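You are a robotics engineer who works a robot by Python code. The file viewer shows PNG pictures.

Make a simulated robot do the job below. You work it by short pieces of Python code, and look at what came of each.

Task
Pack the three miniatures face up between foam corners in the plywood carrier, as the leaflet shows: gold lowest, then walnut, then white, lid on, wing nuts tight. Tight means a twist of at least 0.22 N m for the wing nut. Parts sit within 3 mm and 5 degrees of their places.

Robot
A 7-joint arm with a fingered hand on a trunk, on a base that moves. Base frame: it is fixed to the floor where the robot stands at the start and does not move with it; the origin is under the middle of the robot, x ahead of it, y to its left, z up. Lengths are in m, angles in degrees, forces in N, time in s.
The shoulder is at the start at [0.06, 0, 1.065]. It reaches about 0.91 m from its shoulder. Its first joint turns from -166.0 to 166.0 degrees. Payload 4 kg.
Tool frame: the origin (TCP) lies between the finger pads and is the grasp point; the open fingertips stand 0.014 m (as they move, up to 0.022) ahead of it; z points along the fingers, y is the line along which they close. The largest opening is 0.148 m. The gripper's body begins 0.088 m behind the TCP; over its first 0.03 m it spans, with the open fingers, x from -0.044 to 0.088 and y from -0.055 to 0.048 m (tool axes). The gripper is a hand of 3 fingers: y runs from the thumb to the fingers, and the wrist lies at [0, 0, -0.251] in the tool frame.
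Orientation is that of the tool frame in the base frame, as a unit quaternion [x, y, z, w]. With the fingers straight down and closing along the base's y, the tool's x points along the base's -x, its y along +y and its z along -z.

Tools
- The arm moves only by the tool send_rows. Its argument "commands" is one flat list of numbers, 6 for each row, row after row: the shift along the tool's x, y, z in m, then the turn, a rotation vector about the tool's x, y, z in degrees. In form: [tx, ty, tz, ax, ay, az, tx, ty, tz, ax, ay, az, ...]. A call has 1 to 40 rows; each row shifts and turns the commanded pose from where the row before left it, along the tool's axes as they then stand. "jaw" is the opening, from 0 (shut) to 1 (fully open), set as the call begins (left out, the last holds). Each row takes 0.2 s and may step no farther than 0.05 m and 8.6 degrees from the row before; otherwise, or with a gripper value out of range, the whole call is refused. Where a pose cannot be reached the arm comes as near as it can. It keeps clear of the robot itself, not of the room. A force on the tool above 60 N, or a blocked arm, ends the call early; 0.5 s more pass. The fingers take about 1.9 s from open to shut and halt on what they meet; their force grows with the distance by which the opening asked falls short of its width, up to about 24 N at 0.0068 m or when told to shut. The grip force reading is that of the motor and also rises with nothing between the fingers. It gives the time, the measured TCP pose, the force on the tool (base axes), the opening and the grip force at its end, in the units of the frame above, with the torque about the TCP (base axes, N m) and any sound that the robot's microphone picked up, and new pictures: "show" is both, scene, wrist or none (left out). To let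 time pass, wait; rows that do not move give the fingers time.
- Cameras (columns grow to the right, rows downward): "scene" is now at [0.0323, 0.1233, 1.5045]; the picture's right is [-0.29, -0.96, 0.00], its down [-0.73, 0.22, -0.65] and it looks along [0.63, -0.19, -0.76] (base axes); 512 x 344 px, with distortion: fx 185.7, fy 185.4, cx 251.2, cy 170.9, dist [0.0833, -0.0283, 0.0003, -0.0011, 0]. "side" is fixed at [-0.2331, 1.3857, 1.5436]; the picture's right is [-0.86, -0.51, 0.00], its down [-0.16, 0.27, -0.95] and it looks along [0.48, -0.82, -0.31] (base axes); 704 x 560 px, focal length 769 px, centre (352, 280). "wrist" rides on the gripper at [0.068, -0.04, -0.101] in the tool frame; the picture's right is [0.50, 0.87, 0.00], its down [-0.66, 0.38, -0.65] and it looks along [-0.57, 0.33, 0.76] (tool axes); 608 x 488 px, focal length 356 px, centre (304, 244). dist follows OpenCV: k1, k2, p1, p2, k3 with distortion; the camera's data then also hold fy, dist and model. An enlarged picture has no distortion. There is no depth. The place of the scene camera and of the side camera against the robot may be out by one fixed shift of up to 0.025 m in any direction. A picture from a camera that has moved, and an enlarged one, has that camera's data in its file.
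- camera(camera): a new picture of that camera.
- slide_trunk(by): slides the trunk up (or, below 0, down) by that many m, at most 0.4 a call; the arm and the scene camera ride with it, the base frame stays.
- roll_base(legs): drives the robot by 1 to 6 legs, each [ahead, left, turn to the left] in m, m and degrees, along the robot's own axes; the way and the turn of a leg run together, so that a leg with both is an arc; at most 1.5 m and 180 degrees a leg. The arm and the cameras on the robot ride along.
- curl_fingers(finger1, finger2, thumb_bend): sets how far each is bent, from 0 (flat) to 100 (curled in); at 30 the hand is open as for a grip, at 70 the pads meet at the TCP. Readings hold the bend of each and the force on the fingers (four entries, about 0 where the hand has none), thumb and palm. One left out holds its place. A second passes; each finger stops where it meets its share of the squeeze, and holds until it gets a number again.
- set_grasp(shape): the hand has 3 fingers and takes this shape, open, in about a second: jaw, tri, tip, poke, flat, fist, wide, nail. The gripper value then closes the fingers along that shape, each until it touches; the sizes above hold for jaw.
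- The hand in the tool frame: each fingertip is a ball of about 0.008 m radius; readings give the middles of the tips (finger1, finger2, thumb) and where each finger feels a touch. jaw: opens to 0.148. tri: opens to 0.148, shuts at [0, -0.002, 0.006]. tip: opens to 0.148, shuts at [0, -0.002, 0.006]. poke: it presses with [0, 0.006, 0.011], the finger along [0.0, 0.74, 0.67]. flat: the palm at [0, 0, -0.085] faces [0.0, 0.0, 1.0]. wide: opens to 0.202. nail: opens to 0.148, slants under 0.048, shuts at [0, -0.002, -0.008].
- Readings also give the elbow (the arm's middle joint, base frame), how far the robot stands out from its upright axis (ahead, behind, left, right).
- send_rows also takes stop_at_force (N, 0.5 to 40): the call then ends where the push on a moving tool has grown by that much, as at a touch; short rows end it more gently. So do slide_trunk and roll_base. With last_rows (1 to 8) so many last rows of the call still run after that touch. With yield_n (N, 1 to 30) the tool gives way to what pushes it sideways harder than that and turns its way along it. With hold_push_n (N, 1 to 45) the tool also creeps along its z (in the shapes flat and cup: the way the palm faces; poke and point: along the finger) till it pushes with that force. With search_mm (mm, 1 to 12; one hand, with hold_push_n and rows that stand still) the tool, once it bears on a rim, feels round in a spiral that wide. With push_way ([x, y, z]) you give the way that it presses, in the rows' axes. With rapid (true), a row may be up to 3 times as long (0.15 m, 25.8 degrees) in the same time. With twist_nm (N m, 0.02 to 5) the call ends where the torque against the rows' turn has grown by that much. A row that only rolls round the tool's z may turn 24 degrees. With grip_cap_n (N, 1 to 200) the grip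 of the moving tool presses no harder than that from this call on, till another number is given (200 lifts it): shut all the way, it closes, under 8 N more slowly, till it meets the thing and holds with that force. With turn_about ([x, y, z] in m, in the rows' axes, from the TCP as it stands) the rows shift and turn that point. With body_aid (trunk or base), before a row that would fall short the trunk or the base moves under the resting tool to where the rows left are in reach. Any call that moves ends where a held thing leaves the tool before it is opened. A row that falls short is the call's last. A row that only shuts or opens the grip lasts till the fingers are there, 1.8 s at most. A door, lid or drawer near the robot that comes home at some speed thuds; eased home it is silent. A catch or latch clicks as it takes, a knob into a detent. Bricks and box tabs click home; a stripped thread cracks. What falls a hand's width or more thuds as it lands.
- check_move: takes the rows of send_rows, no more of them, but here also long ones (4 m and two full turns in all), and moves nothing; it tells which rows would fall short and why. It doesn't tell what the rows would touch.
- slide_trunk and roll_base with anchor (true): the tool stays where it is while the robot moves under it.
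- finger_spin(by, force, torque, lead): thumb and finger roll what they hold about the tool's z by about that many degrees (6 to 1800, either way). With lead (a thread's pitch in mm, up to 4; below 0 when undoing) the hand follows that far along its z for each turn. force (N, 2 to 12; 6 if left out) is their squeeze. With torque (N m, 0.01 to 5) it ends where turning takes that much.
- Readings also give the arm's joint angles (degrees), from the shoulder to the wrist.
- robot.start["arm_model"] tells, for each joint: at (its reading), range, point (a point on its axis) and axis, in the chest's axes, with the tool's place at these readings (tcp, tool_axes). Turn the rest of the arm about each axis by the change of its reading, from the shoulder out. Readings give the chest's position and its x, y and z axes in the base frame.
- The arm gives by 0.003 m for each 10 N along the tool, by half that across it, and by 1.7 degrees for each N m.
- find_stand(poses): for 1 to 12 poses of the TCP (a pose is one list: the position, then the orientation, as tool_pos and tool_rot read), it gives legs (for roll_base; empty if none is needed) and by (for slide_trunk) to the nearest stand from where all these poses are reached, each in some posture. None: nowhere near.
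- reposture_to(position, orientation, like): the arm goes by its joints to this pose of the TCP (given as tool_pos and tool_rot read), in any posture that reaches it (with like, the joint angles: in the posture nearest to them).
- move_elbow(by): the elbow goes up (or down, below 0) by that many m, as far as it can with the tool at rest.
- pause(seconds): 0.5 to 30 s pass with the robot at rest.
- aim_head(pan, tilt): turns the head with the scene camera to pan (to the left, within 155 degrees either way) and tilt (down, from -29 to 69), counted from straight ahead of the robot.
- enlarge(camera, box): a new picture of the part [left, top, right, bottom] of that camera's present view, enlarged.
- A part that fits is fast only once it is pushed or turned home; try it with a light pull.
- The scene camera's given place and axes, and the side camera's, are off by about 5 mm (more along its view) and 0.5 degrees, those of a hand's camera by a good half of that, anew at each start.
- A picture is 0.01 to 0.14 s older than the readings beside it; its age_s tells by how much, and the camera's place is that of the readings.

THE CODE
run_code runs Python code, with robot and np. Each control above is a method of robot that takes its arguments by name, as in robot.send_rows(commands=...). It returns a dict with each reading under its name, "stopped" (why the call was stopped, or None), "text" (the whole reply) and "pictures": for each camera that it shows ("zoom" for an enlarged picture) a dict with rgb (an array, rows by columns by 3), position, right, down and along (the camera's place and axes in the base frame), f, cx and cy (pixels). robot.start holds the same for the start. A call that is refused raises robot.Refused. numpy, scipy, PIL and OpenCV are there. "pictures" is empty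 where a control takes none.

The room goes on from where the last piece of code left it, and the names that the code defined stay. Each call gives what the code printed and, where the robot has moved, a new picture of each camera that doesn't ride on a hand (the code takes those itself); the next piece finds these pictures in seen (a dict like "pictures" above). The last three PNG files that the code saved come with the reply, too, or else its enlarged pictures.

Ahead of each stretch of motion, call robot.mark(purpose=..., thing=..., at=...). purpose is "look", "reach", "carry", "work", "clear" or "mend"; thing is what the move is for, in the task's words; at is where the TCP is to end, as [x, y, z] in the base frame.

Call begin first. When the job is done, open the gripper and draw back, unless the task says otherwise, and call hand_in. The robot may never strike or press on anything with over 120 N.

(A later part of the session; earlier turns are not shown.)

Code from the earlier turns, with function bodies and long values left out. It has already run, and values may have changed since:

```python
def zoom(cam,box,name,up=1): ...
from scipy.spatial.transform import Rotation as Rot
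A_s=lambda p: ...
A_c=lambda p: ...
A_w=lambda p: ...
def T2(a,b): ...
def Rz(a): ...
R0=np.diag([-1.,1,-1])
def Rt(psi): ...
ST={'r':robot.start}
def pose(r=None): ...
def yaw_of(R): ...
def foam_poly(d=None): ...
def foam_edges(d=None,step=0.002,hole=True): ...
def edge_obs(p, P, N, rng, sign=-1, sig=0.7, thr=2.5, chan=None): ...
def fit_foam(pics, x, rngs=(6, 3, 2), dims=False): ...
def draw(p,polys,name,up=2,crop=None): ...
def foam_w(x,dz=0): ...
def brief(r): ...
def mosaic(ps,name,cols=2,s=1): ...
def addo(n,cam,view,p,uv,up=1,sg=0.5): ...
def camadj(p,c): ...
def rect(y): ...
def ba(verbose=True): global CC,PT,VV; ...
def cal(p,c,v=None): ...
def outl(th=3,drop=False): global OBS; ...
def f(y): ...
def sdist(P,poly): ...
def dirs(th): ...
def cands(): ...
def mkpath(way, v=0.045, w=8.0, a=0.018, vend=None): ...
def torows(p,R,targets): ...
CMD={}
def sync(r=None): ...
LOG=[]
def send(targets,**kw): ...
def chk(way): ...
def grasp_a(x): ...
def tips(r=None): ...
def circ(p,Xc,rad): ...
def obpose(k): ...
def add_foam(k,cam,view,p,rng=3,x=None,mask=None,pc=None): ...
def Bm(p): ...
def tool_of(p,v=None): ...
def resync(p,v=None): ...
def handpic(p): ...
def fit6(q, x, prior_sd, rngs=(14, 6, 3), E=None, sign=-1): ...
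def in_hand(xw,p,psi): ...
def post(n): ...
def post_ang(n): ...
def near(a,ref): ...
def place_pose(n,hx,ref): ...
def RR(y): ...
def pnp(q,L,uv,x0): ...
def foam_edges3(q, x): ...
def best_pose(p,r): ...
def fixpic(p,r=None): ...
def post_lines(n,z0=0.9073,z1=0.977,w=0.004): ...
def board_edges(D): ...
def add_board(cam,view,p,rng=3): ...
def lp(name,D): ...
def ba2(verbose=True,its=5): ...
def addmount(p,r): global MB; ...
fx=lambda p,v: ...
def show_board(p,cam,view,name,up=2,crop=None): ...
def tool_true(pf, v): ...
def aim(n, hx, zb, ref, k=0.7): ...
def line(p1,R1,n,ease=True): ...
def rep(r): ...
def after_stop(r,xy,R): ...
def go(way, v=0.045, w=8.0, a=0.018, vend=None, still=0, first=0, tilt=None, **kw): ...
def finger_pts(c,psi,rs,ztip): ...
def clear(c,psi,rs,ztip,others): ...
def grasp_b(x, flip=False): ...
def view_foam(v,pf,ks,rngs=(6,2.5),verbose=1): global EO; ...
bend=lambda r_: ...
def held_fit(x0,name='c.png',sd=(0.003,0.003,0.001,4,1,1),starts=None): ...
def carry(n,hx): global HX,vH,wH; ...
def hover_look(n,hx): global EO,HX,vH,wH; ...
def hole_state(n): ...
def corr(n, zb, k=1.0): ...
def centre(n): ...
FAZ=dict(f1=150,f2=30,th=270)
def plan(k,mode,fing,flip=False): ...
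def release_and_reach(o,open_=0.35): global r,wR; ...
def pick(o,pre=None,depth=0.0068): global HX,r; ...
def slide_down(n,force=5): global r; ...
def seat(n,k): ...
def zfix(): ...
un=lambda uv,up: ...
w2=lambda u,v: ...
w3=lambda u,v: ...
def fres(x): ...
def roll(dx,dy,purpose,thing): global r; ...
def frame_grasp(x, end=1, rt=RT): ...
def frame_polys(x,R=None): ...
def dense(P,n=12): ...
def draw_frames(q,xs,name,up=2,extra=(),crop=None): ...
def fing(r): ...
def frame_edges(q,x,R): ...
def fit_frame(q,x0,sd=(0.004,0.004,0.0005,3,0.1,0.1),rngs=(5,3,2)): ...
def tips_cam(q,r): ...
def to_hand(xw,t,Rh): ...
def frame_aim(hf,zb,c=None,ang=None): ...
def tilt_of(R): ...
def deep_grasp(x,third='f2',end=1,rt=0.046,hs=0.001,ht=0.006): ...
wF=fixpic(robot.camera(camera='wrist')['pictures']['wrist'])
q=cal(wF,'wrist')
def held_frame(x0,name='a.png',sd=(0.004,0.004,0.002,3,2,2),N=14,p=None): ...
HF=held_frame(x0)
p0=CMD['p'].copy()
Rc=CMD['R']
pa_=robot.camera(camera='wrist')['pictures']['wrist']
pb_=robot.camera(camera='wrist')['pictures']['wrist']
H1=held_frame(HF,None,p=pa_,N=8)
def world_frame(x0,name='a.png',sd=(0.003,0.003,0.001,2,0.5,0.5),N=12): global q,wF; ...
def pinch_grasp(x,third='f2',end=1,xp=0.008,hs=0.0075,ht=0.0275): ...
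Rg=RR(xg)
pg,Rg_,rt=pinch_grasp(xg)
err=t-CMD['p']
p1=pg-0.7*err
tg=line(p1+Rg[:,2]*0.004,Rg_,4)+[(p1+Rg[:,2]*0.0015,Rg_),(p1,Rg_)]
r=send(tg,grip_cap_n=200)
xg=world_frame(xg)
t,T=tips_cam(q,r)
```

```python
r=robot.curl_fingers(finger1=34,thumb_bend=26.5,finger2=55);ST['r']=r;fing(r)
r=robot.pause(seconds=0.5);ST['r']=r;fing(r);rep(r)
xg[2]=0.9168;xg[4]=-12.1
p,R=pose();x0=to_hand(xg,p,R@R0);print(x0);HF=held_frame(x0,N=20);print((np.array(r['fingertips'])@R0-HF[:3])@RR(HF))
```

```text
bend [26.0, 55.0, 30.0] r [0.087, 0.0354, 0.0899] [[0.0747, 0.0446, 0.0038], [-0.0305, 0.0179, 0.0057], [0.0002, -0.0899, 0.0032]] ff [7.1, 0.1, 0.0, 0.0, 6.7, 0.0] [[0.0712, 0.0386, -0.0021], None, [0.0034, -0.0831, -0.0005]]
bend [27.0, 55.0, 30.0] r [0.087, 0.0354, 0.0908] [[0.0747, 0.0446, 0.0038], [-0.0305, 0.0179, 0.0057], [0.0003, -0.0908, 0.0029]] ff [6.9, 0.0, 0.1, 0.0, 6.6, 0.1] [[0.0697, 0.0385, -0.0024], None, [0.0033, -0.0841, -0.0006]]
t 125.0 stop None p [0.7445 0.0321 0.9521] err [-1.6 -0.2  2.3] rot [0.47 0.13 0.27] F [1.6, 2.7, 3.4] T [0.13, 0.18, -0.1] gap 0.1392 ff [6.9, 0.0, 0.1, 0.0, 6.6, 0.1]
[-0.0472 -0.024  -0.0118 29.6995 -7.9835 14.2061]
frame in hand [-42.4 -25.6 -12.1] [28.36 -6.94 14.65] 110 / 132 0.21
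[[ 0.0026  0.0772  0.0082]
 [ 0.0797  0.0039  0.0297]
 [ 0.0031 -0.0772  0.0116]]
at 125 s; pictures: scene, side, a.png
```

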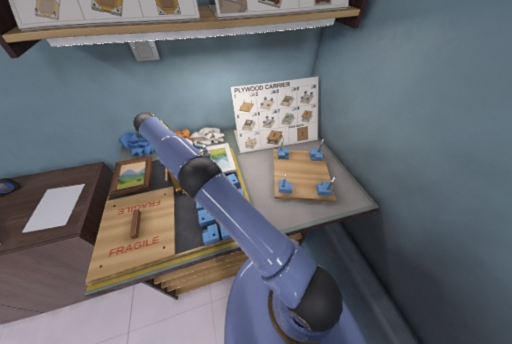

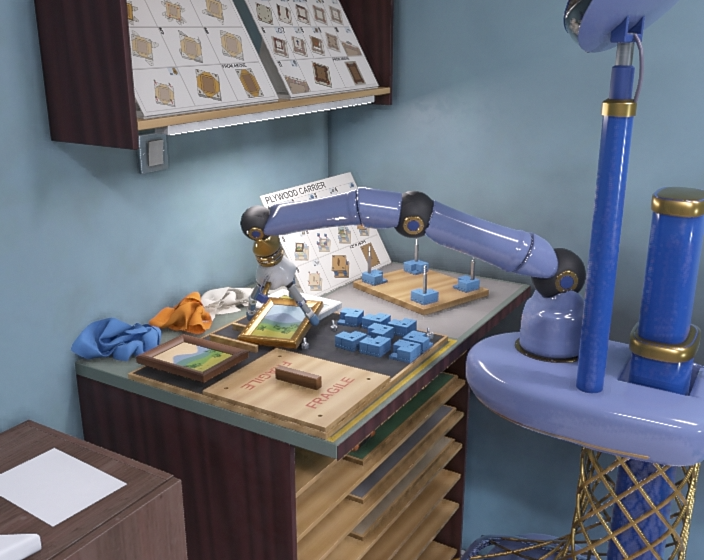

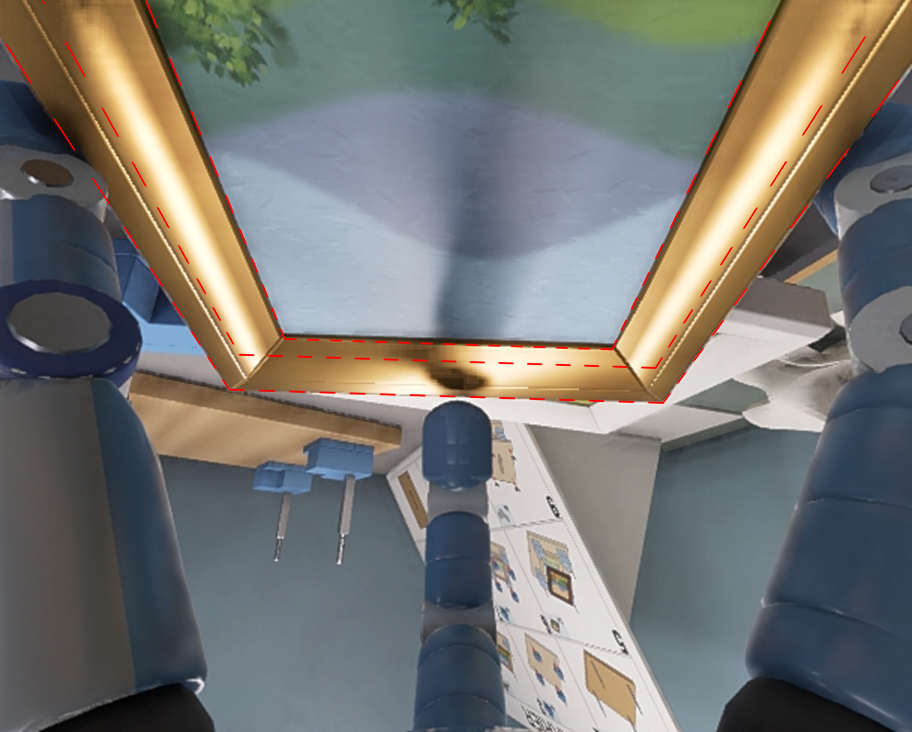

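```python
r=robot.curl_fingers(thumb_bend=29);ST['r']=r;fing(r);rep(r)
robot.mark(purpose='carry',thing='gold miniature',at=[0.654,-0.406,0.92])
p0=CMD['p'].copy();Rc=CMD['R']
r=send([(p0+np.array([0,0.1,1])*z,Rc) for z in (0.003,0.007,0.011,0.014)]);rep(r);fing(r)
pa_=robot.camera(camera='wrist')['pictures']['wrist']
r=robot.pause(seconds=1.0);ST['r']=r;rep(r);fing(r)
pb_=robot.camera(camera='wrist')['pictures']['wrist']
H1=held_frame(HF,None,p=pa_,N=12);H2=held_frame(H1,'a.png',p=pb_,N=8)
sf2=zoom('side',[205,245,340,355],'b.png',1.3)
```

```text
bend [26.0, 55.0, 25.0] r [0.0876, 0.0354, 0.0937] [[0.0744, 0.0462, 0.0027], [-0.0305, 0.0179, 0.0057], [0.0001, -0.0937, 0.0015]] ff [0.4, 0.1, 0.1, 0.0, 0.1, 0.0] [[0.0699, 0.0383, -0.003], None, None]
t 125.9 stop None p [0.7468 0.0315 0.9493] err [ 0.7 -0.8 -0.5] rot [ 0.12 -0.01  0.2 ] F [-0.3, -0.7, 0.2] T [0.02, 0.0, -0.03] gap 0.1431 ff [0.4, 0.1, 0.1, 0.0, 0.1, 0.0]
t 127.2 stop None p [0.7482 0.0333 0.9639] err [ 2.1 -0.4  0.1] rot [ 0.18 -0.06  0.38] F [-0.6, -0.2, -0.4] T [0.01, -0.01, 0.02] gap 0.1377 ff [0.1, 0.0, 0.0, 0.1, 0.0, 0.0]
bend [26.0, 55.0, 30.0] r [0.0877, 0.0354, 0.0883] [[0.0751, 0.0453, 0.0028], [-0.0305, 0.0179, 0.0057], [-0.0001, -0.0883, 0.0037]] ff [0.1, 0.0, 0.0, 0.1, 0.0, 0.0] None
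t 128.2 stop None p [0.7481 0.0332 0.9638] err [ 2.  -0.5  0. ] rot [0.23 0.08 0.27] F [-0.4, 1.2, -0.2] T [-0.01, -0.03, 0.01] gap 0.1344 ff [0.1, 0.0, 0.0, 0.0, 0.0, 0.1]
bend [26.0, 55.0, 32.0] r [0.0877, 0.0354, 0.0853] [[0.0751, 0.0453, 0.0028], [-0.0305, 0.0179, 0.0057], [-0.0002, -0.0853, 0.0051]] ff [0.1, 0.0, 0.0, 0.0, 0.0, 0.1] None
frame in hand [-40.6 -21.5 -10.9] [29.28 -8.25 14.01] 66 / 135 0.29
frame in hand [-40.  -21.  -10.3] [29.24 -8.87 14.8 ] 70 / 139 0.28
at 128 s; pictures: scene, side, a.png, b.png
```

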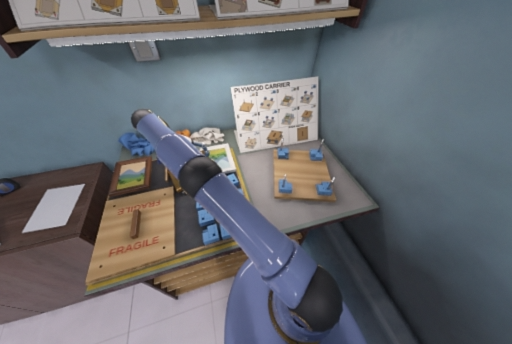

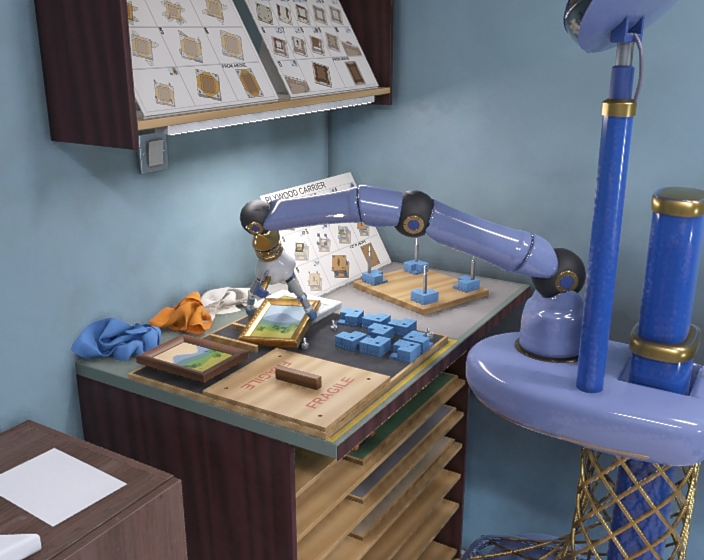

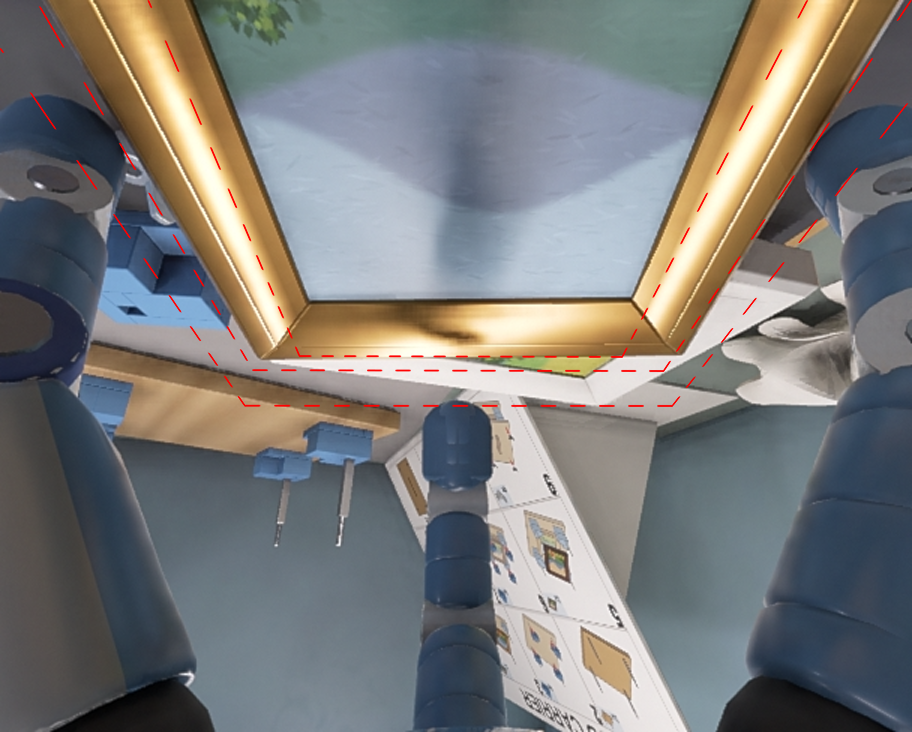

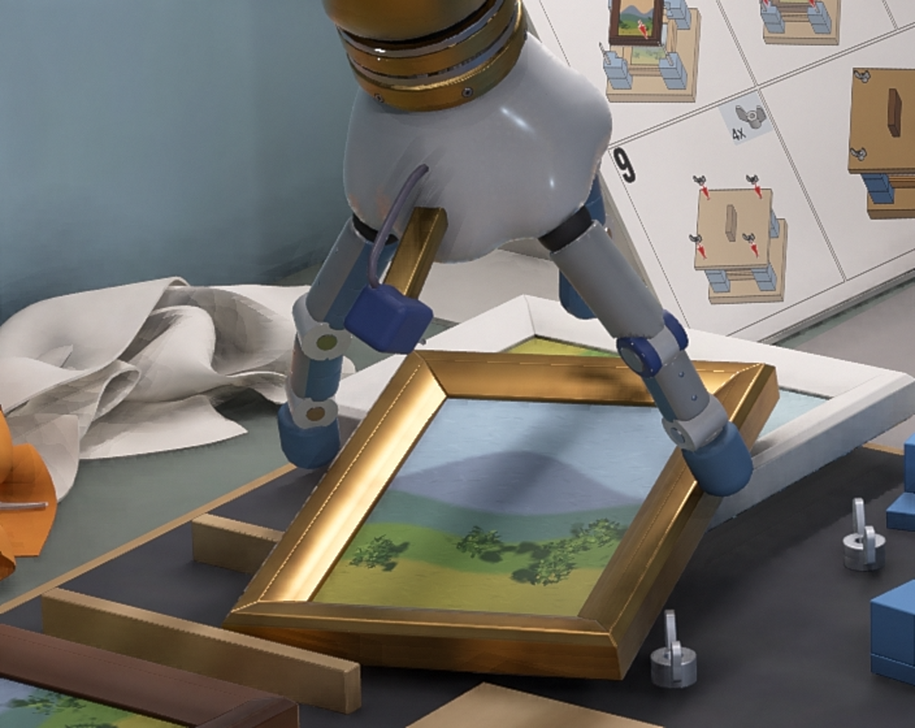

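```python
robot.mark(purpose='mend',thing='gold miniature',at=[0.747,0.028,0.948])
r=robot.curl_fingers(finger1=17.5,thumb_bend=17.5);ST['r']=r;fing(r)
xg=world_frame(xg+[0.001,-0.002,0,-0.5,0,0],N=20,sd=(0.003,0.003,0.0007,2,0.4,0.4));t,T=tips_cam(q,r);print((T-xg[:3])@RR(xg))
```

```text
bend [16.0, 55.0, 28.0] r [0.0973, 0.0354, 0.0968] [[0.084, 0.0492, -0.0018], [-0.0305, 0.0179, 0.0057], [0.0, -0.0968, -0.0022]] ff [0.0, 0.0, 0.1, 0.0, 0.0, 0.0] None
frame [0.7384 0.0696 0.9172] [-74.81 -12.11   0.23] 103 / 131 0.25
[[ 0.0015  0.0826  0.0261]
 [ 0.0821 -0.0032  0.0429]
 [-0.002  -0.0858  0.0268]]
at 129 s; pictures: scene, side, a.png
```

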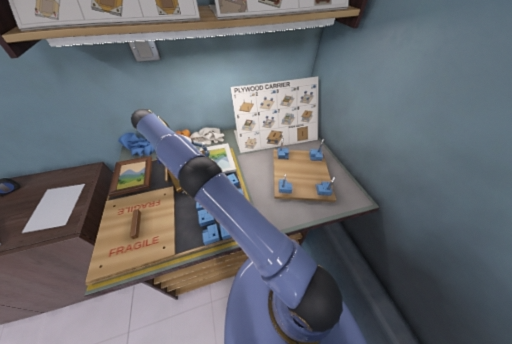

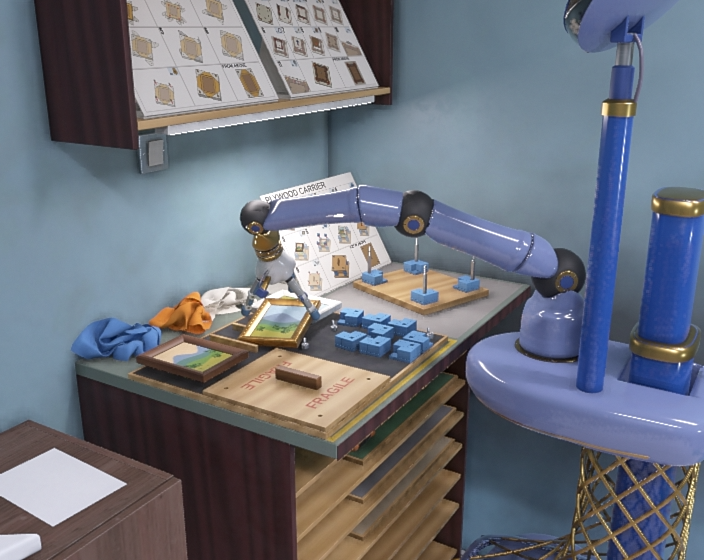

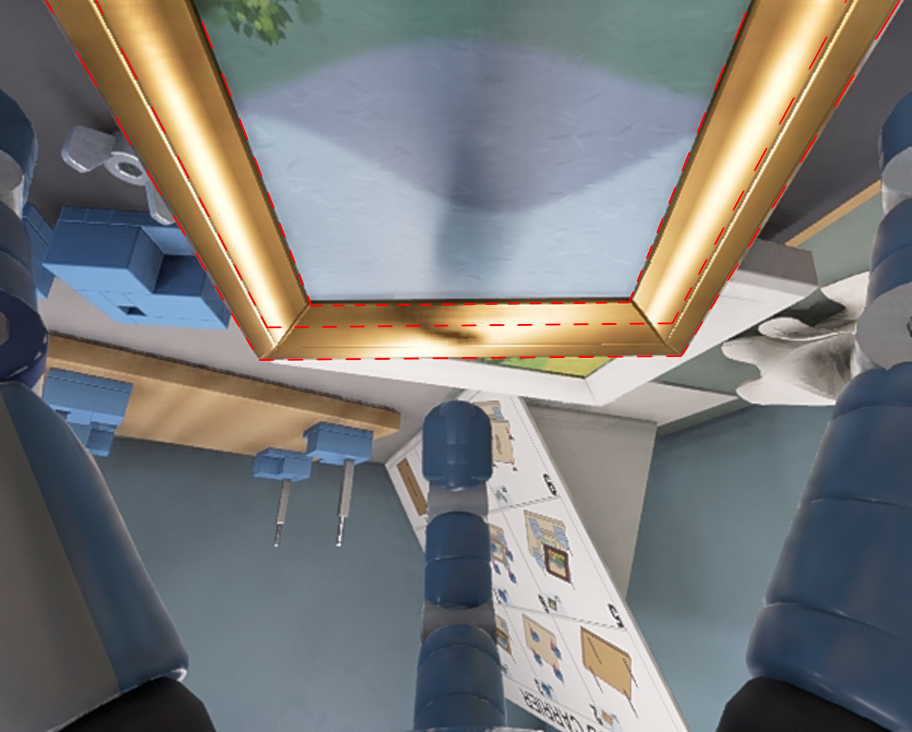

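```python
def pinch2(x,third='f2',end=1,xp=0.0035,hs=0.006,al=8):
    Rf=RR(np.r_[x,0,0][:6]);base=Rz((0 if end==1 else 180)-FAZ[third]);dl=np.array([end,0,0.])
    Rl=Rot.from_rotvec(np.cross(dl,[0,0,1.])*np.radians(al)).as_matrix()@base
    tl=dl*xp+[0,0,hs]-Rl@Rz(FAZ[third])@[-0.044,0,-0.003]
    return x[:3]+Rf@tl,Rf@Rl@R0
Rg=RR(xg);pg,Rg_=pinch2(xg);err=t-CMD['p'];p1=pg-0.7*err;print(pg,err)
r=robot.set_grasp(shape='wide');ST['r']=r;fing(r)
tg=line(p1+Rg[:,2]*0.006,Rg_,4)+[(p1+Rg[:,2]*0.002,Rg_),(p1,Rg_)]
r=send(tg,jaw=0.885);rep(r);fing(r)
xg=world_frame(xg,N=20,sd=(0.002,0.002,0.0005,1,0.3,0.3));t,T=tips_cam(q,r);print((T-xg[:3])@RR(xg))
sf2=zoom('side',[205,245,340,355],'b.png',1.3)
```

```text
[0.7507 0.0288 0.9414] [ 0.002  -0.0007  0.0004]
bend [5.0, 6.0, 0.0] r [0.1102, 0.1089, 0.1101] [[0.0955, 0.055, -0.0118], [-0.0935, 0.0558, -0.0112], [0.0006, -0.1101, -0.0139]] ff [0.0, 0.0, 0.0, 0.0, 0.0, 0.0] None
t 131.9 stop None p [0.7494 0.0281 0.9407] err [ 0.1 -1.2 -0.4] rot [ 0.17 -0.21 -0.16] F [-0.7, 0.7, -0.8] T [-0.01, -0.01, 0.0] gap 0.1805 ff [0.0, 0.1, 0.1, 0.0, 0.0, 0.0]
bend [17.0, 17.0, 13.0] r [0.0988, 0.0972, 0.0972] [[0.0854, 0.0496, -0.0036], [-0.0843, 0.0484, -0.0049], [-0.0002, -0.0972, -0.004]] ff [0.0, 0.1, 0.1, 0.0, 0.0, 0.0] None
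frame [0.7373 0.0698 0.9175] [-74.63 -11.98  -0.05] 105 / 135 0.18
[[-0.0014  0.0861  0.0107]
 [ 0.1429 -0.0006  0.0324]
 [-0.0017 -0.0839  0.0116]]
at 132 s; pictures: scene, side, a.png, b.png
```

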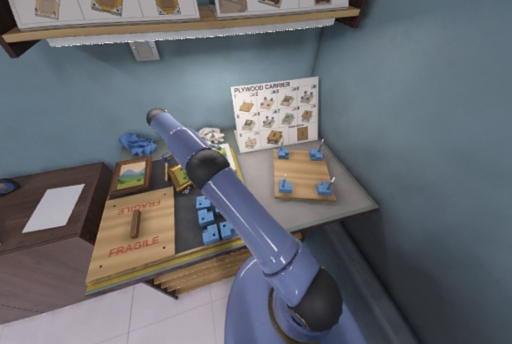

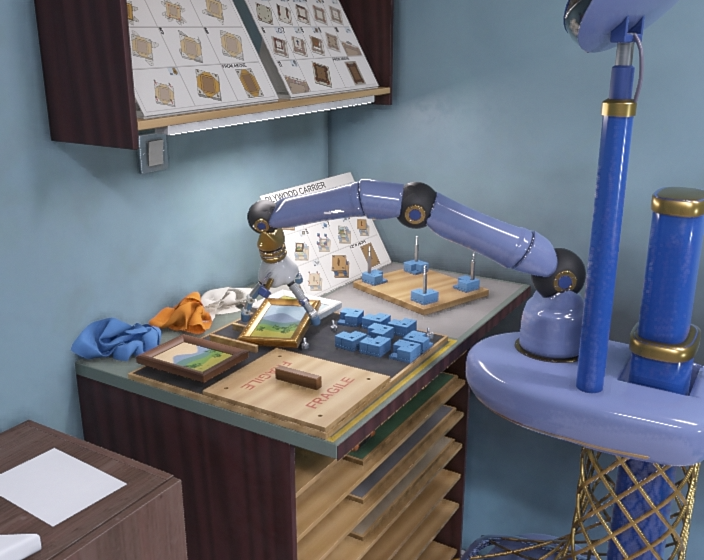

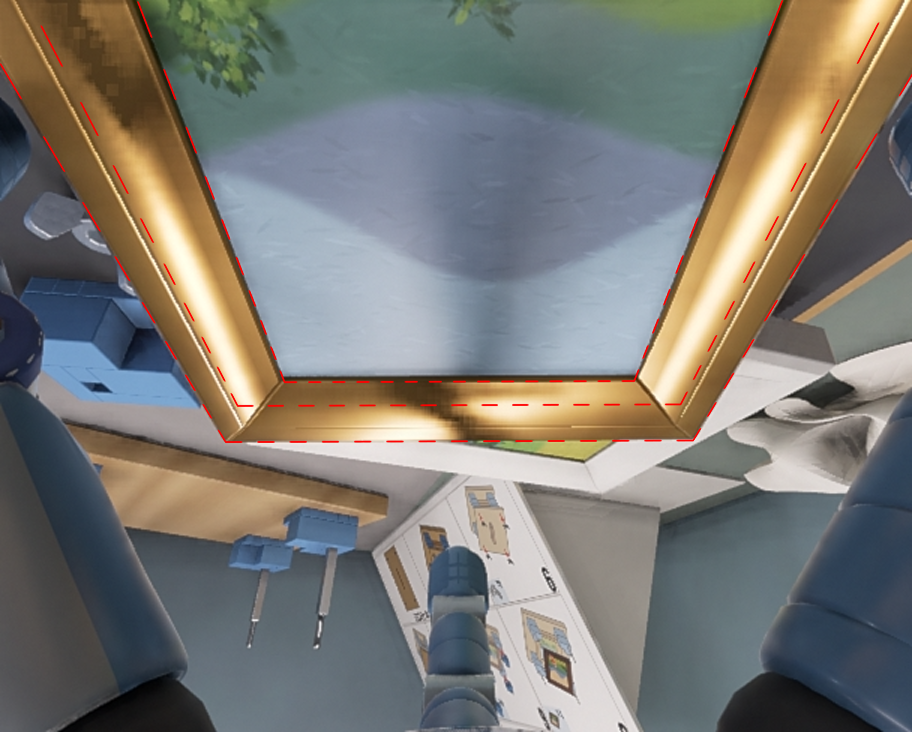

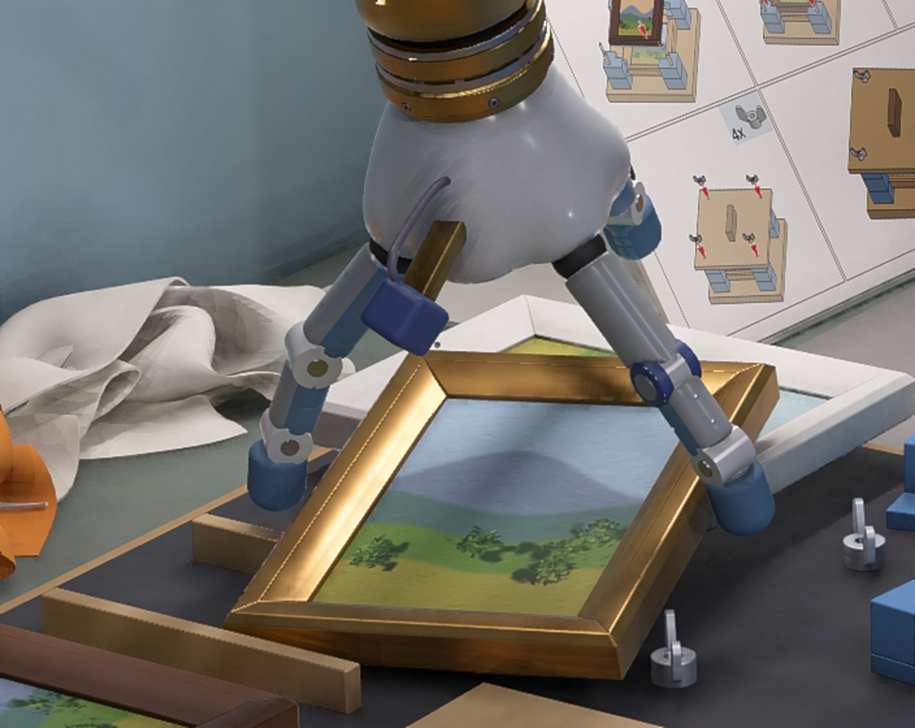

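```python
r=send([(CMD['p'],CMD['R'])]*2,jaw=0.75);fing(r);rep(r);print(r['gripper_force'])
p,R=pose();x0=to_hand(xg,p,R@R0);print(x0);HF=held_frame(x0,N=20);print((np.array(r['fingertips'])@R0-HF[:3])@RR(HF))
sf2=zoom('side',[205,245,340,355],'b.png',1.3)
```

```text
bend [27.0, 42.0, 32.0] r [0.0859, 0.0577, 0.0889] [[0.0715, 0.0476, 0.0025], [-0.0502, 0.0285, 0.0116], [0.0007, -0.0889, 0.0033]] ff [15.0, 0.0, 0.0, 0.1, 15.5, 0.1] [[0.0691, 0.0419, -0.0035], None, [0.0018, -0.0823, -0.0045]]
t 133.4 stop None p [0.7499 0.0279 0.9419] err [ 0.6 -1.4  0.8] rot [-0.02  0.04 -0.28] F [0.0, 0.5, 2.6] T [0.08, 0.14, -0.04] gap 0.1443 ff [15.0, 0.0, 0.0, 0.1, 15.5, 0.1]
4.9
[-0.0426 -0.0248 -0.0083 30.4165 -3.6727  7.1677]
frame in hand [-40.8 -23.4 -10.1] [29.78 -3.49  6.68] 111 / 134 0.21
[[ 0.0076  0.0769  0.0083]
 [ 0.1041 -0.0001  0.0122]
 [ 0.0014 -0.0767  0.0074]]
at 134 s; pictures: scene, side, a.png, b.png
```

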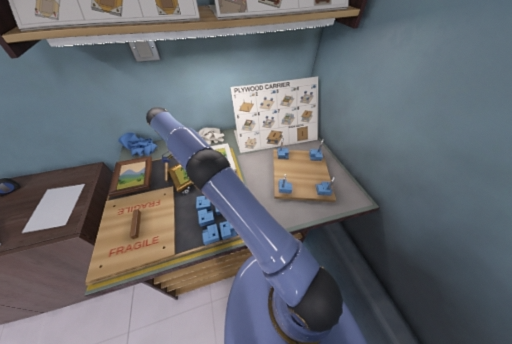

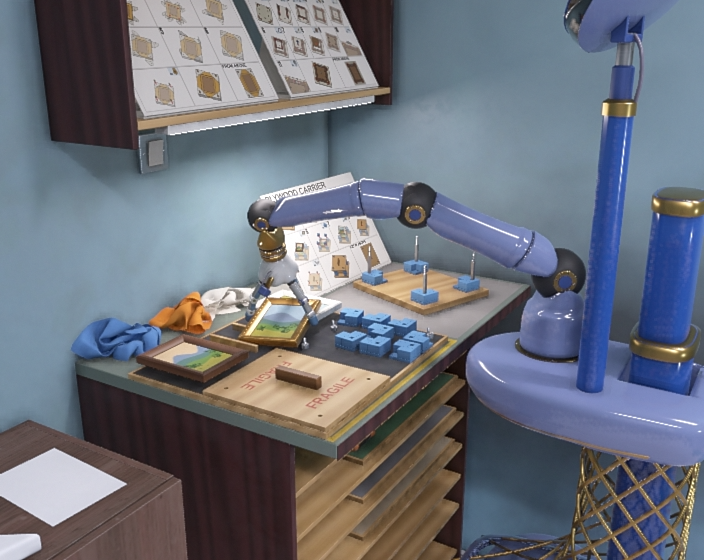

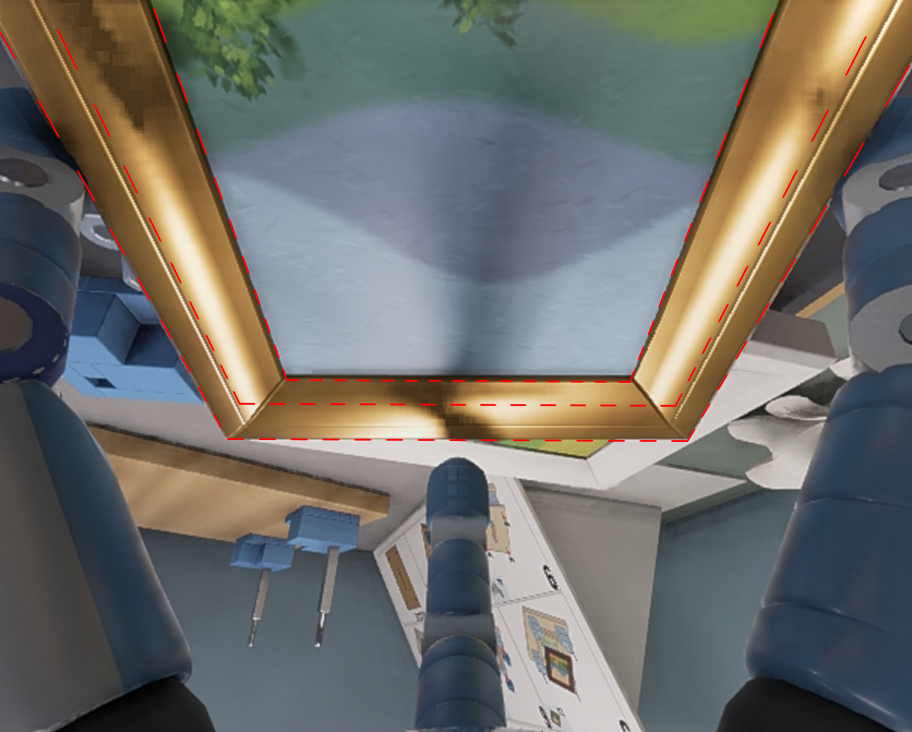

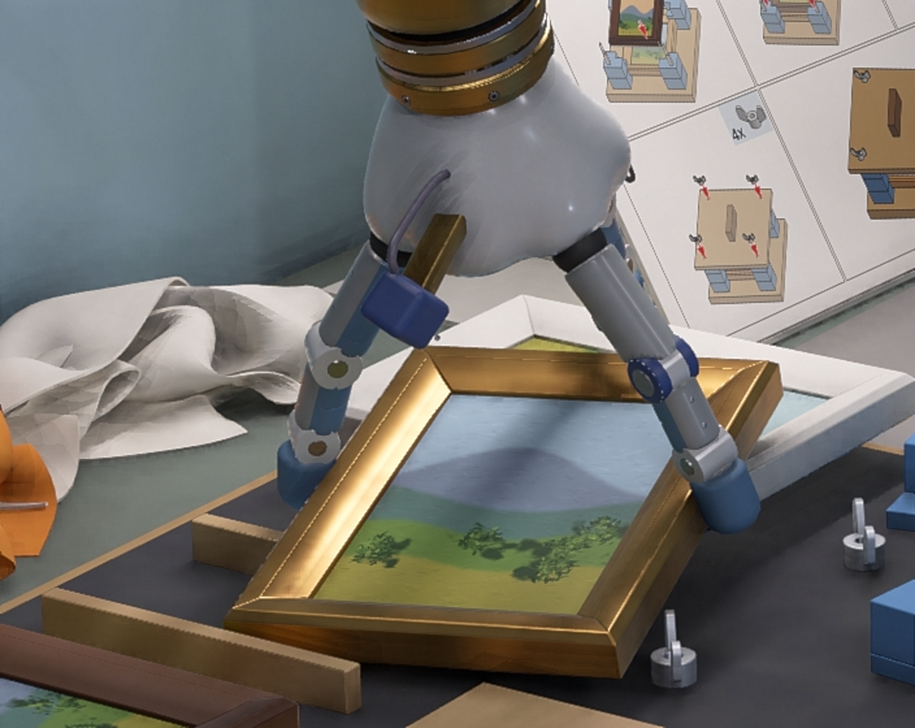

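```python
robot.mark(purpose='carry',thing='gold miniature',at=[0.65,-0.404,0.915])
p0=CMD['p'].copy();Rc=CMD['R']
r=send([(p0+np.array([0,0.1,1])*z,Rc) for z in (0.003,0.007,0.011,0.014)]);rep(r);fing(r)
pa_=robot.camera(camera='wrist')['pictures']['wrist']
r=robot.pause(seconds=1.0);ST['r']=r;rep(r);fing(r)
pb_=robot.camera(camera='wrist')['pictures']['wrist']
H1=held_frame(HF,None,p=pa_,N=12);H2=held_frame(H1,'a.png',p=pb_,N=8)
sf2=zoom('side',[205,245,340,355],'b.png',1.3)
```

```text
t 134.9 stop None p [0.7491 0.0304 0.9561] err [-0.2 -0.3  1. ] rot [ 0.18 -0.13  0.33] F [0.2, 0.3, 2.2] T [0.1, 0.05, 0.03] gap 0.1498 ff [2.0, 0.1, 0.1, 0.0, 2.1, 0.0]
bend [28.0, 32.0, 25.0] r [0.0846, 0.0776, 0.0845] [[0.073, 0.0428, 0.0038], [-0.067, 0.0391, 0.0076], [-0.0005, -0.0845, 0.0034]] ff [2.0, 0.1, 0.1, 0.0, 2.1, 0.0] [[0.0722, 0.0373, 0.0089], None, [0.0032, -0.0799, 0.0087]]
t 135.9 stop None p [0.7491 0.0305 0.956 ] err [-0.2 -0.2  0.9] rot [0.2  0.03 0.3 ] F [-0.5, 1.0, 2.0] T [0.07, -0.01, 0.02] gap 0.1472 ff [1.2, 0.1, 0.0, 0.0, 1.0, 0.0]
bend [28.0, 31.0, 31.0] r [0.0846, 0.0792, 0.0845] [[0.073, 0.0428, 0.0038], [-0.0689, 0.0391, 0.0071], [-0.0005, -0.0845, 0.0034]] ff [1.2, 0.1, 0.0, 0.0, 1.0, 0.0] [[0.0712, 0.0376, 0.0087], None, [0.0029, -0.0799, 0.0084]]
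frame in hand [-37.  -20.8  -8. ] [28.1  -5.21  5.96] 63 / 136 0.4
frame in hand [-36.4 -20.7  -7.7] [28.25 -5.38  6.56] 66 / 139 0.35
at 136 s; pictures: scene, side, a.png, b.png
```

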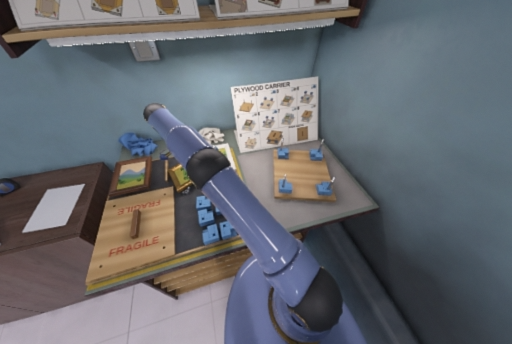

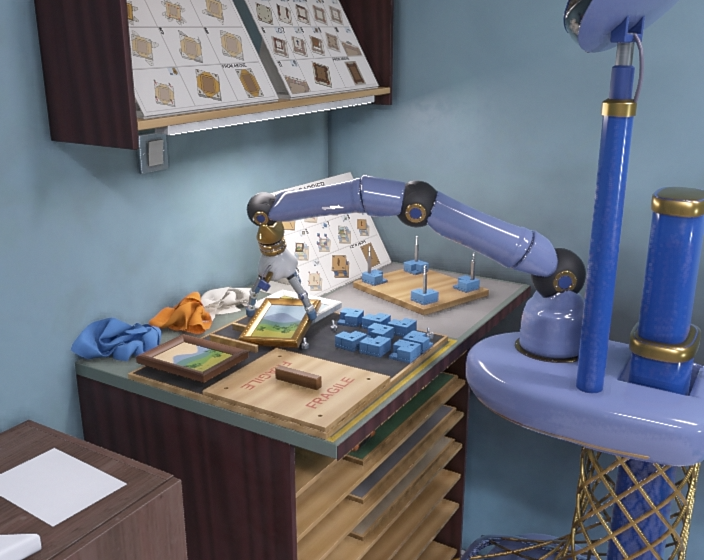

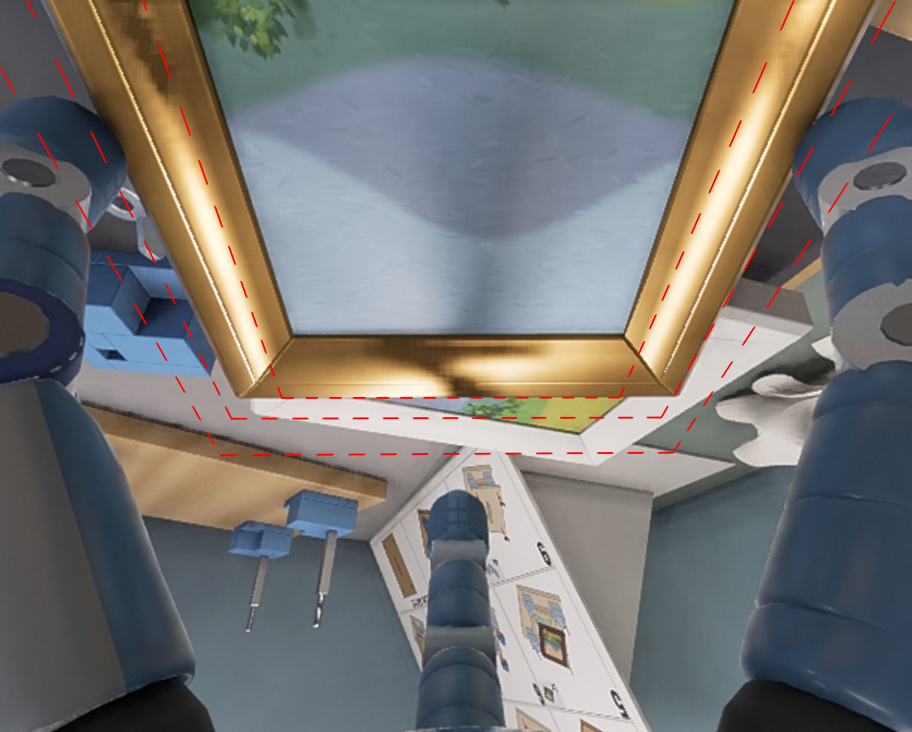

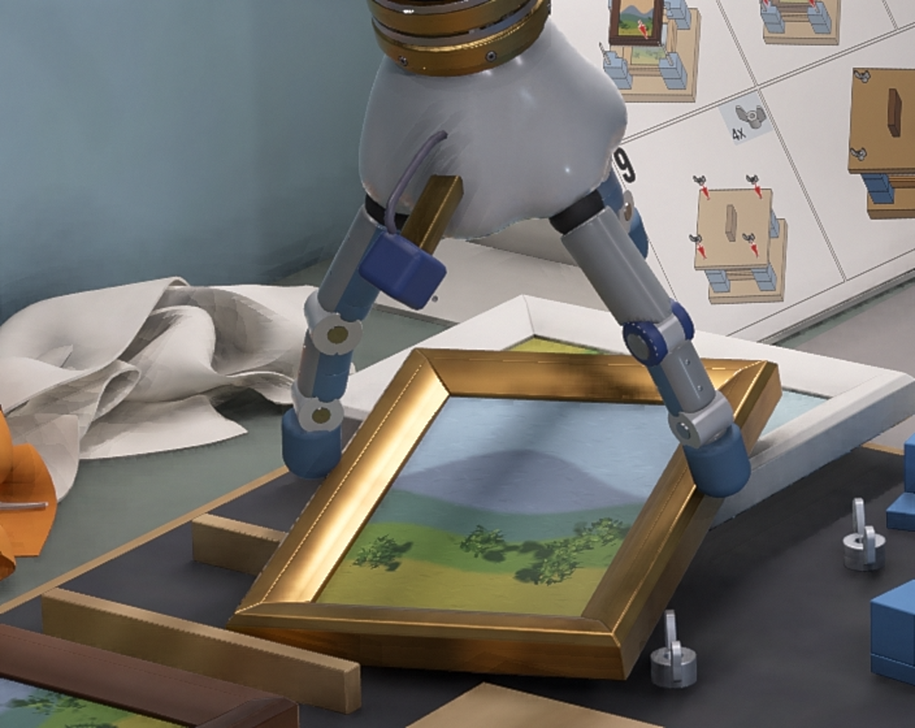

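```python
robot.mark(purpose='mend',thing='gold miniature',at=[0.747,0.028,0.948])
r=send([(CMD['p'],CMD['R'])],jaw=0.885);fing(r)
xg=world_frame(xg,N=20,sd=(0.003,0.003,0.0005,1.5,0.3,0.3));t,T=tips_cam(q,r);print((T-xg[:3])@RR(xg))
Rg=RR(xg);pg,Rg_=pinch2(xg,xp=0.003,hs=0.0055,al=19);err=t-CMD['p'];p1=pg-0.7*err;print(pg,err)
tg=line(p1+Rg[:,2]*0.005,Rg_,4)+[(p1+Rg[:,2]*0.002,Rg_),(p1,Rg_)]
r=send(tg);rep(r)
xg=world_frame(xg,N=20,sd=(0.002,0.002,0.0005,1,0.3,0.3));t,T=tips_cam(q,r);print((T-xg[:3])@RR(xg))
r=send([(CMD['p'],CMD['R'])],jaw=0.64);fing(r);rep(r);print(r['gripper_force'])
for k in range(3):
    r=robot.pause(seconds=0.5);ST['r']=r;fing(r);print(r['gripper_force'],r['finger_gap'],r['ft_force'])
p,R=pose();x0=to_hand(xg,p,R@R0);print(x0);HF=held_frame(x0,N=20);print((np.array(r['fingertips'])@R0-HF[:3])@RR(HF))
sf2=zoom('side',[205,245,340,355],'b.png',1.3)
```

```text
bend [17.0, 17.0, 12.0] r [0.0979, 0.0965, 0.098] [[0.0853, 0.048, -0.0036], [-0.0834, 0.0485, -0.004], [0.0, -0.098, -0.0042]] ff [0.0, 0.0, 0.0, 0.0, 0.0, 0.0] None
frame [0.7363 0.0684 0.9171] [-74.71 -11.9    0.15] 110 / 134 0.38
[[-0.0028  0.0843  0.0266]
 [ 0.1422  0.0007  0.0477]
 [-0.0017 -0.0847  0.0275]]
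[0.7479 0.0319 0.948 ] [-0.0003 -0.0006  0.0009]
t 139.2 stop None p [0.7484 0.0296 0.9476] err [ 0.4 -2.7  0.3] rot [ 0.04 -0.3  -0.17] F [0.5, -0.3, -0.1] T [-0.01, 0.0, -0.01] gap 0.1782 ff [0.0, 0.1, 0.0, 0.0, 0.1, 0.0]
frame [0.7374 0.0696 0.9186] [-74.78 -12.28   0.09] 110 / 134 0.15
[[-0.002   0.0834  0.0081]
 [ 0.1364 -0.001   0.0548]
 [-0.0017 -0.0857  0.0081]]
bend [25.0, 36.0, 20.0] r [0.0883, 0.0712, 0.0896] [[0.076, 0.0449, 0.0017], [-0.0615, 0.0358, 0.0068], [0.0, -0.0896, 0.0007]] ff [3.8, 0.0, 0.1, 0.1, 3.7, 0.1] [[0.0716, 0.0391, -0.0072], None, [0.0032, -0.0824, -0.0079]]
t 140.3 stop None p [0.7486 0.0299 0.9472] err [ 0.6 -2.4 -0.1] rot [ 0.04 -0.3  -0.17] F [0.8, 2.6, 0.2] T [0.04, 0.02, -0.04] gap 0.154 ff [3.8, 0.0, 0.1, 0.1, 3.7, 0.1]
24.3
bend [25.0, 46.0, 33.0] r [0.0877, 0.0523, 0.0876] [[0.0739, 0.0472, 0.0023], [-0.0451, 0.0265, 0.0089], [0.0003, -0.0876, 0.0015]] ff [12.3, 0.1, 0.0, 0.0, 12.7, 0.0] [[0.0714, 0.0411, -0.0052], None, [0.0025, -0.0814, -0.0049]]
3.5 0.1323 [0.0, -0.4, 3.2]
bend [28.0, 56.0, 31.0] r [0.0853, 0.0336, 0.0862] [[0.069, 0.0501, 0.004], [-0.0289, 0.0171, 0.007], [-0.0006, -0.0862, 0.0043]] ff [25.5, 0.1, 0.0, 0.0, 26.0, 0.0] [[0.0672, 0.0441, -0.0026], None, [0.0018, -0.0797, -0.0049]]
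16.9 0.1228 [0.3, 0.5, 2.4]
bend [24.0, 43.0, 32.0] r [0.0893, 0.0574, 0.0875] [[0.0759, 0.0471, 0.0016], [-0.0495, 0.029, 0.0087], [-0.0006, -0.0875, 0.0032]] ff [9.2, 0.0, 0.0, 0.0, 10.0, 0.1] [[0.0723, 0.0412, -0.0051], None, [0.0029, -0.0813, -0.005]]
11.0 0.1378 [0.4, 0.3, 3.6]
[-0.0443 -0.0235 -0.0057 30.1861 -9.2686 16.0388]
frame in hand [-42.5 -22.3  -7. ] [29.96 -9.05 15.84] 113 / 133 0.1
[[ 0.0038  0.0768  0.0068]
 [ 0.1006 -0.0015  0.0313]
 [ 0.0034 -0.078   0.0052]]
at 142 s; pictures: scene, side, a.png, b.png
```

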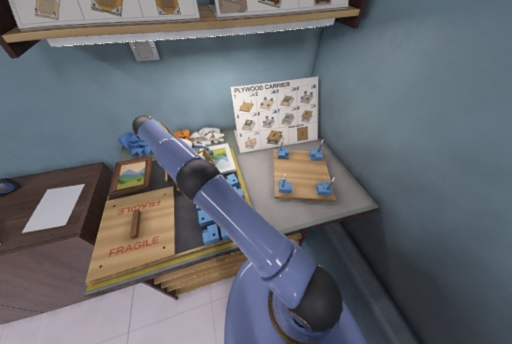

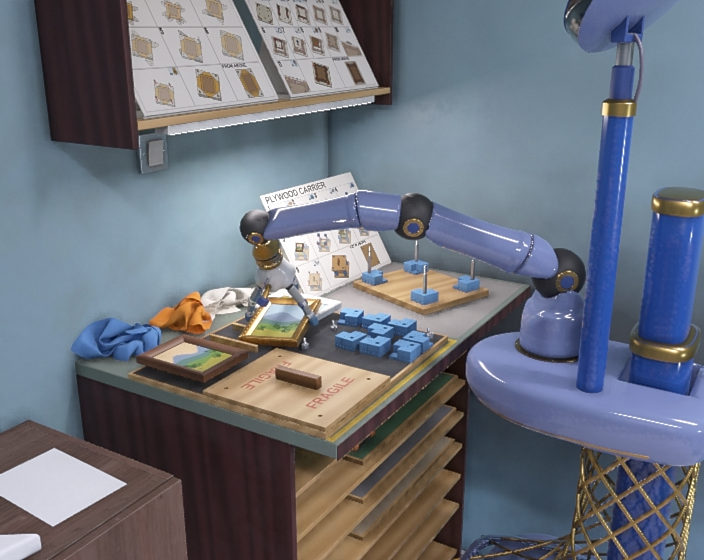

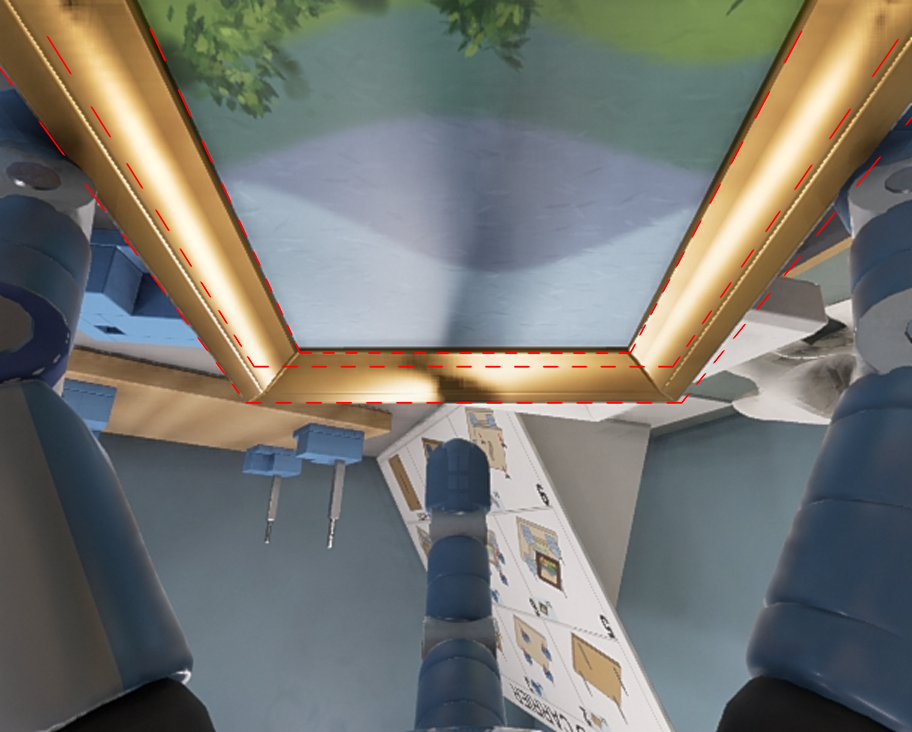

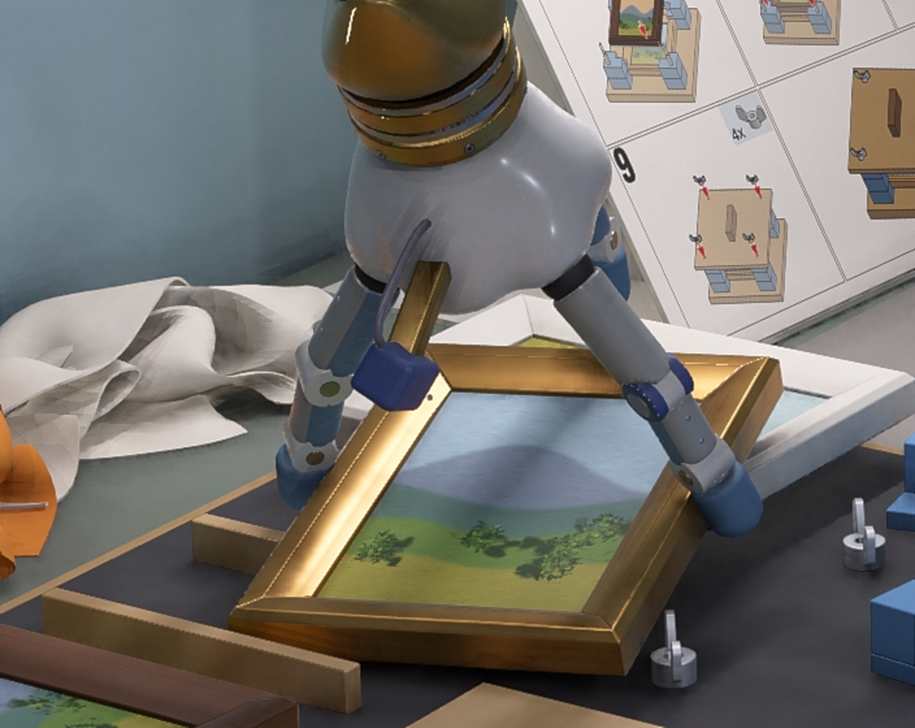

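```python
r=send([(CMD['p'],CMD['R'])],jaw=0.0,grip_cap_n=15);fing(r);print(r['time_s'],r['gripper_force'],r['finger_gap'])
for k in range(3):
    r=robot.pause(seconds=0.5);ST['r']=r;fing(r);print(r['gripper_force'],r['finger_gap'],r['ft_force'])
HF=held_frame(HF,N=20);print((np.array(r['fingertips'])@R0-HF[:3])@RR(HF))
sf2=zoom('side',[205,245,340,355],'b.png',1.3)
```

```text
bend [27.0, 52.0, 32.0] r [0.0861, 0.0396, 0.087] [[0.0715, 0.0479, 0.0034], [-0.0344, 0.0196, 0.0081], [0.0, -0.087, 0.0029]] ff [21.2, 0.0, 0.0, 0.0, 21.6, 0.0] [[0.0682, 0.0429, -0.004], None, [0.0037, -0.0802, -0.0049]]
142.9 15.6 0.1222
bend [26.0, 51.0, 32.0] r [0.0874, 0.0412, 0.087] [[0.0735, 0.0473, 0.0029], [-0.0355, 0.0209, 0.0085], [0.0, -0.087, 0.0029]] ff [19.5, 0.0, 0.0, 0.1, 19.4, 0.1] [[0.0698, 0.0416, -0.0041], None, [0.0029, -0.0806, -0.0047]]
15.1 0.1225 [0.2, 0.7, 3.7]
bend [26.0, 51.0, 32.0] r [0.0874, 0.0412, 0.088] [[0.0735, 0.0473, 0.0029], [-0.0355, 0.0209, 0.0085], [0.0002, -0.088, 0.0029]] ff [19.7, 0.1, 0.1, 0.1, 19.3, 0.0] [[0.0697, 0.0423, -0.0038], None, [0.0029, -0.0808, -0.006]]
15.0 0.123 [0.4, 1.4, 4.0]
bend [26.0, 51.0, 32.0] r [0.0869, 0.0425, 0.0872] [[0.0739, 0.0458, 0.0029], [-0.0369, 0.0211, 0.0083], [0.0003, -0.0872, 0.0028]] ff [19.8, 0.0, 0.0, 0.0, 19.7, 0.0] [[0.0709, 0.0409, -0.0042], None, [0.0027, -0.0814, -0.0053]]
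14.9 0.1228 [0.0, 0.8, 2.5]
frame in hand [-42.  -22.3  -7.4] [29.69 -9.11 15.77] 113 / 137 0.11
[[ 0.0043  0.0749  0.0062]
 [ 0.0858 -0.0014  0.0272]
 [ 0.0025 -0.0771  0.0055]]
at 144 s; pictures: scene, side, a.png, b.png
```

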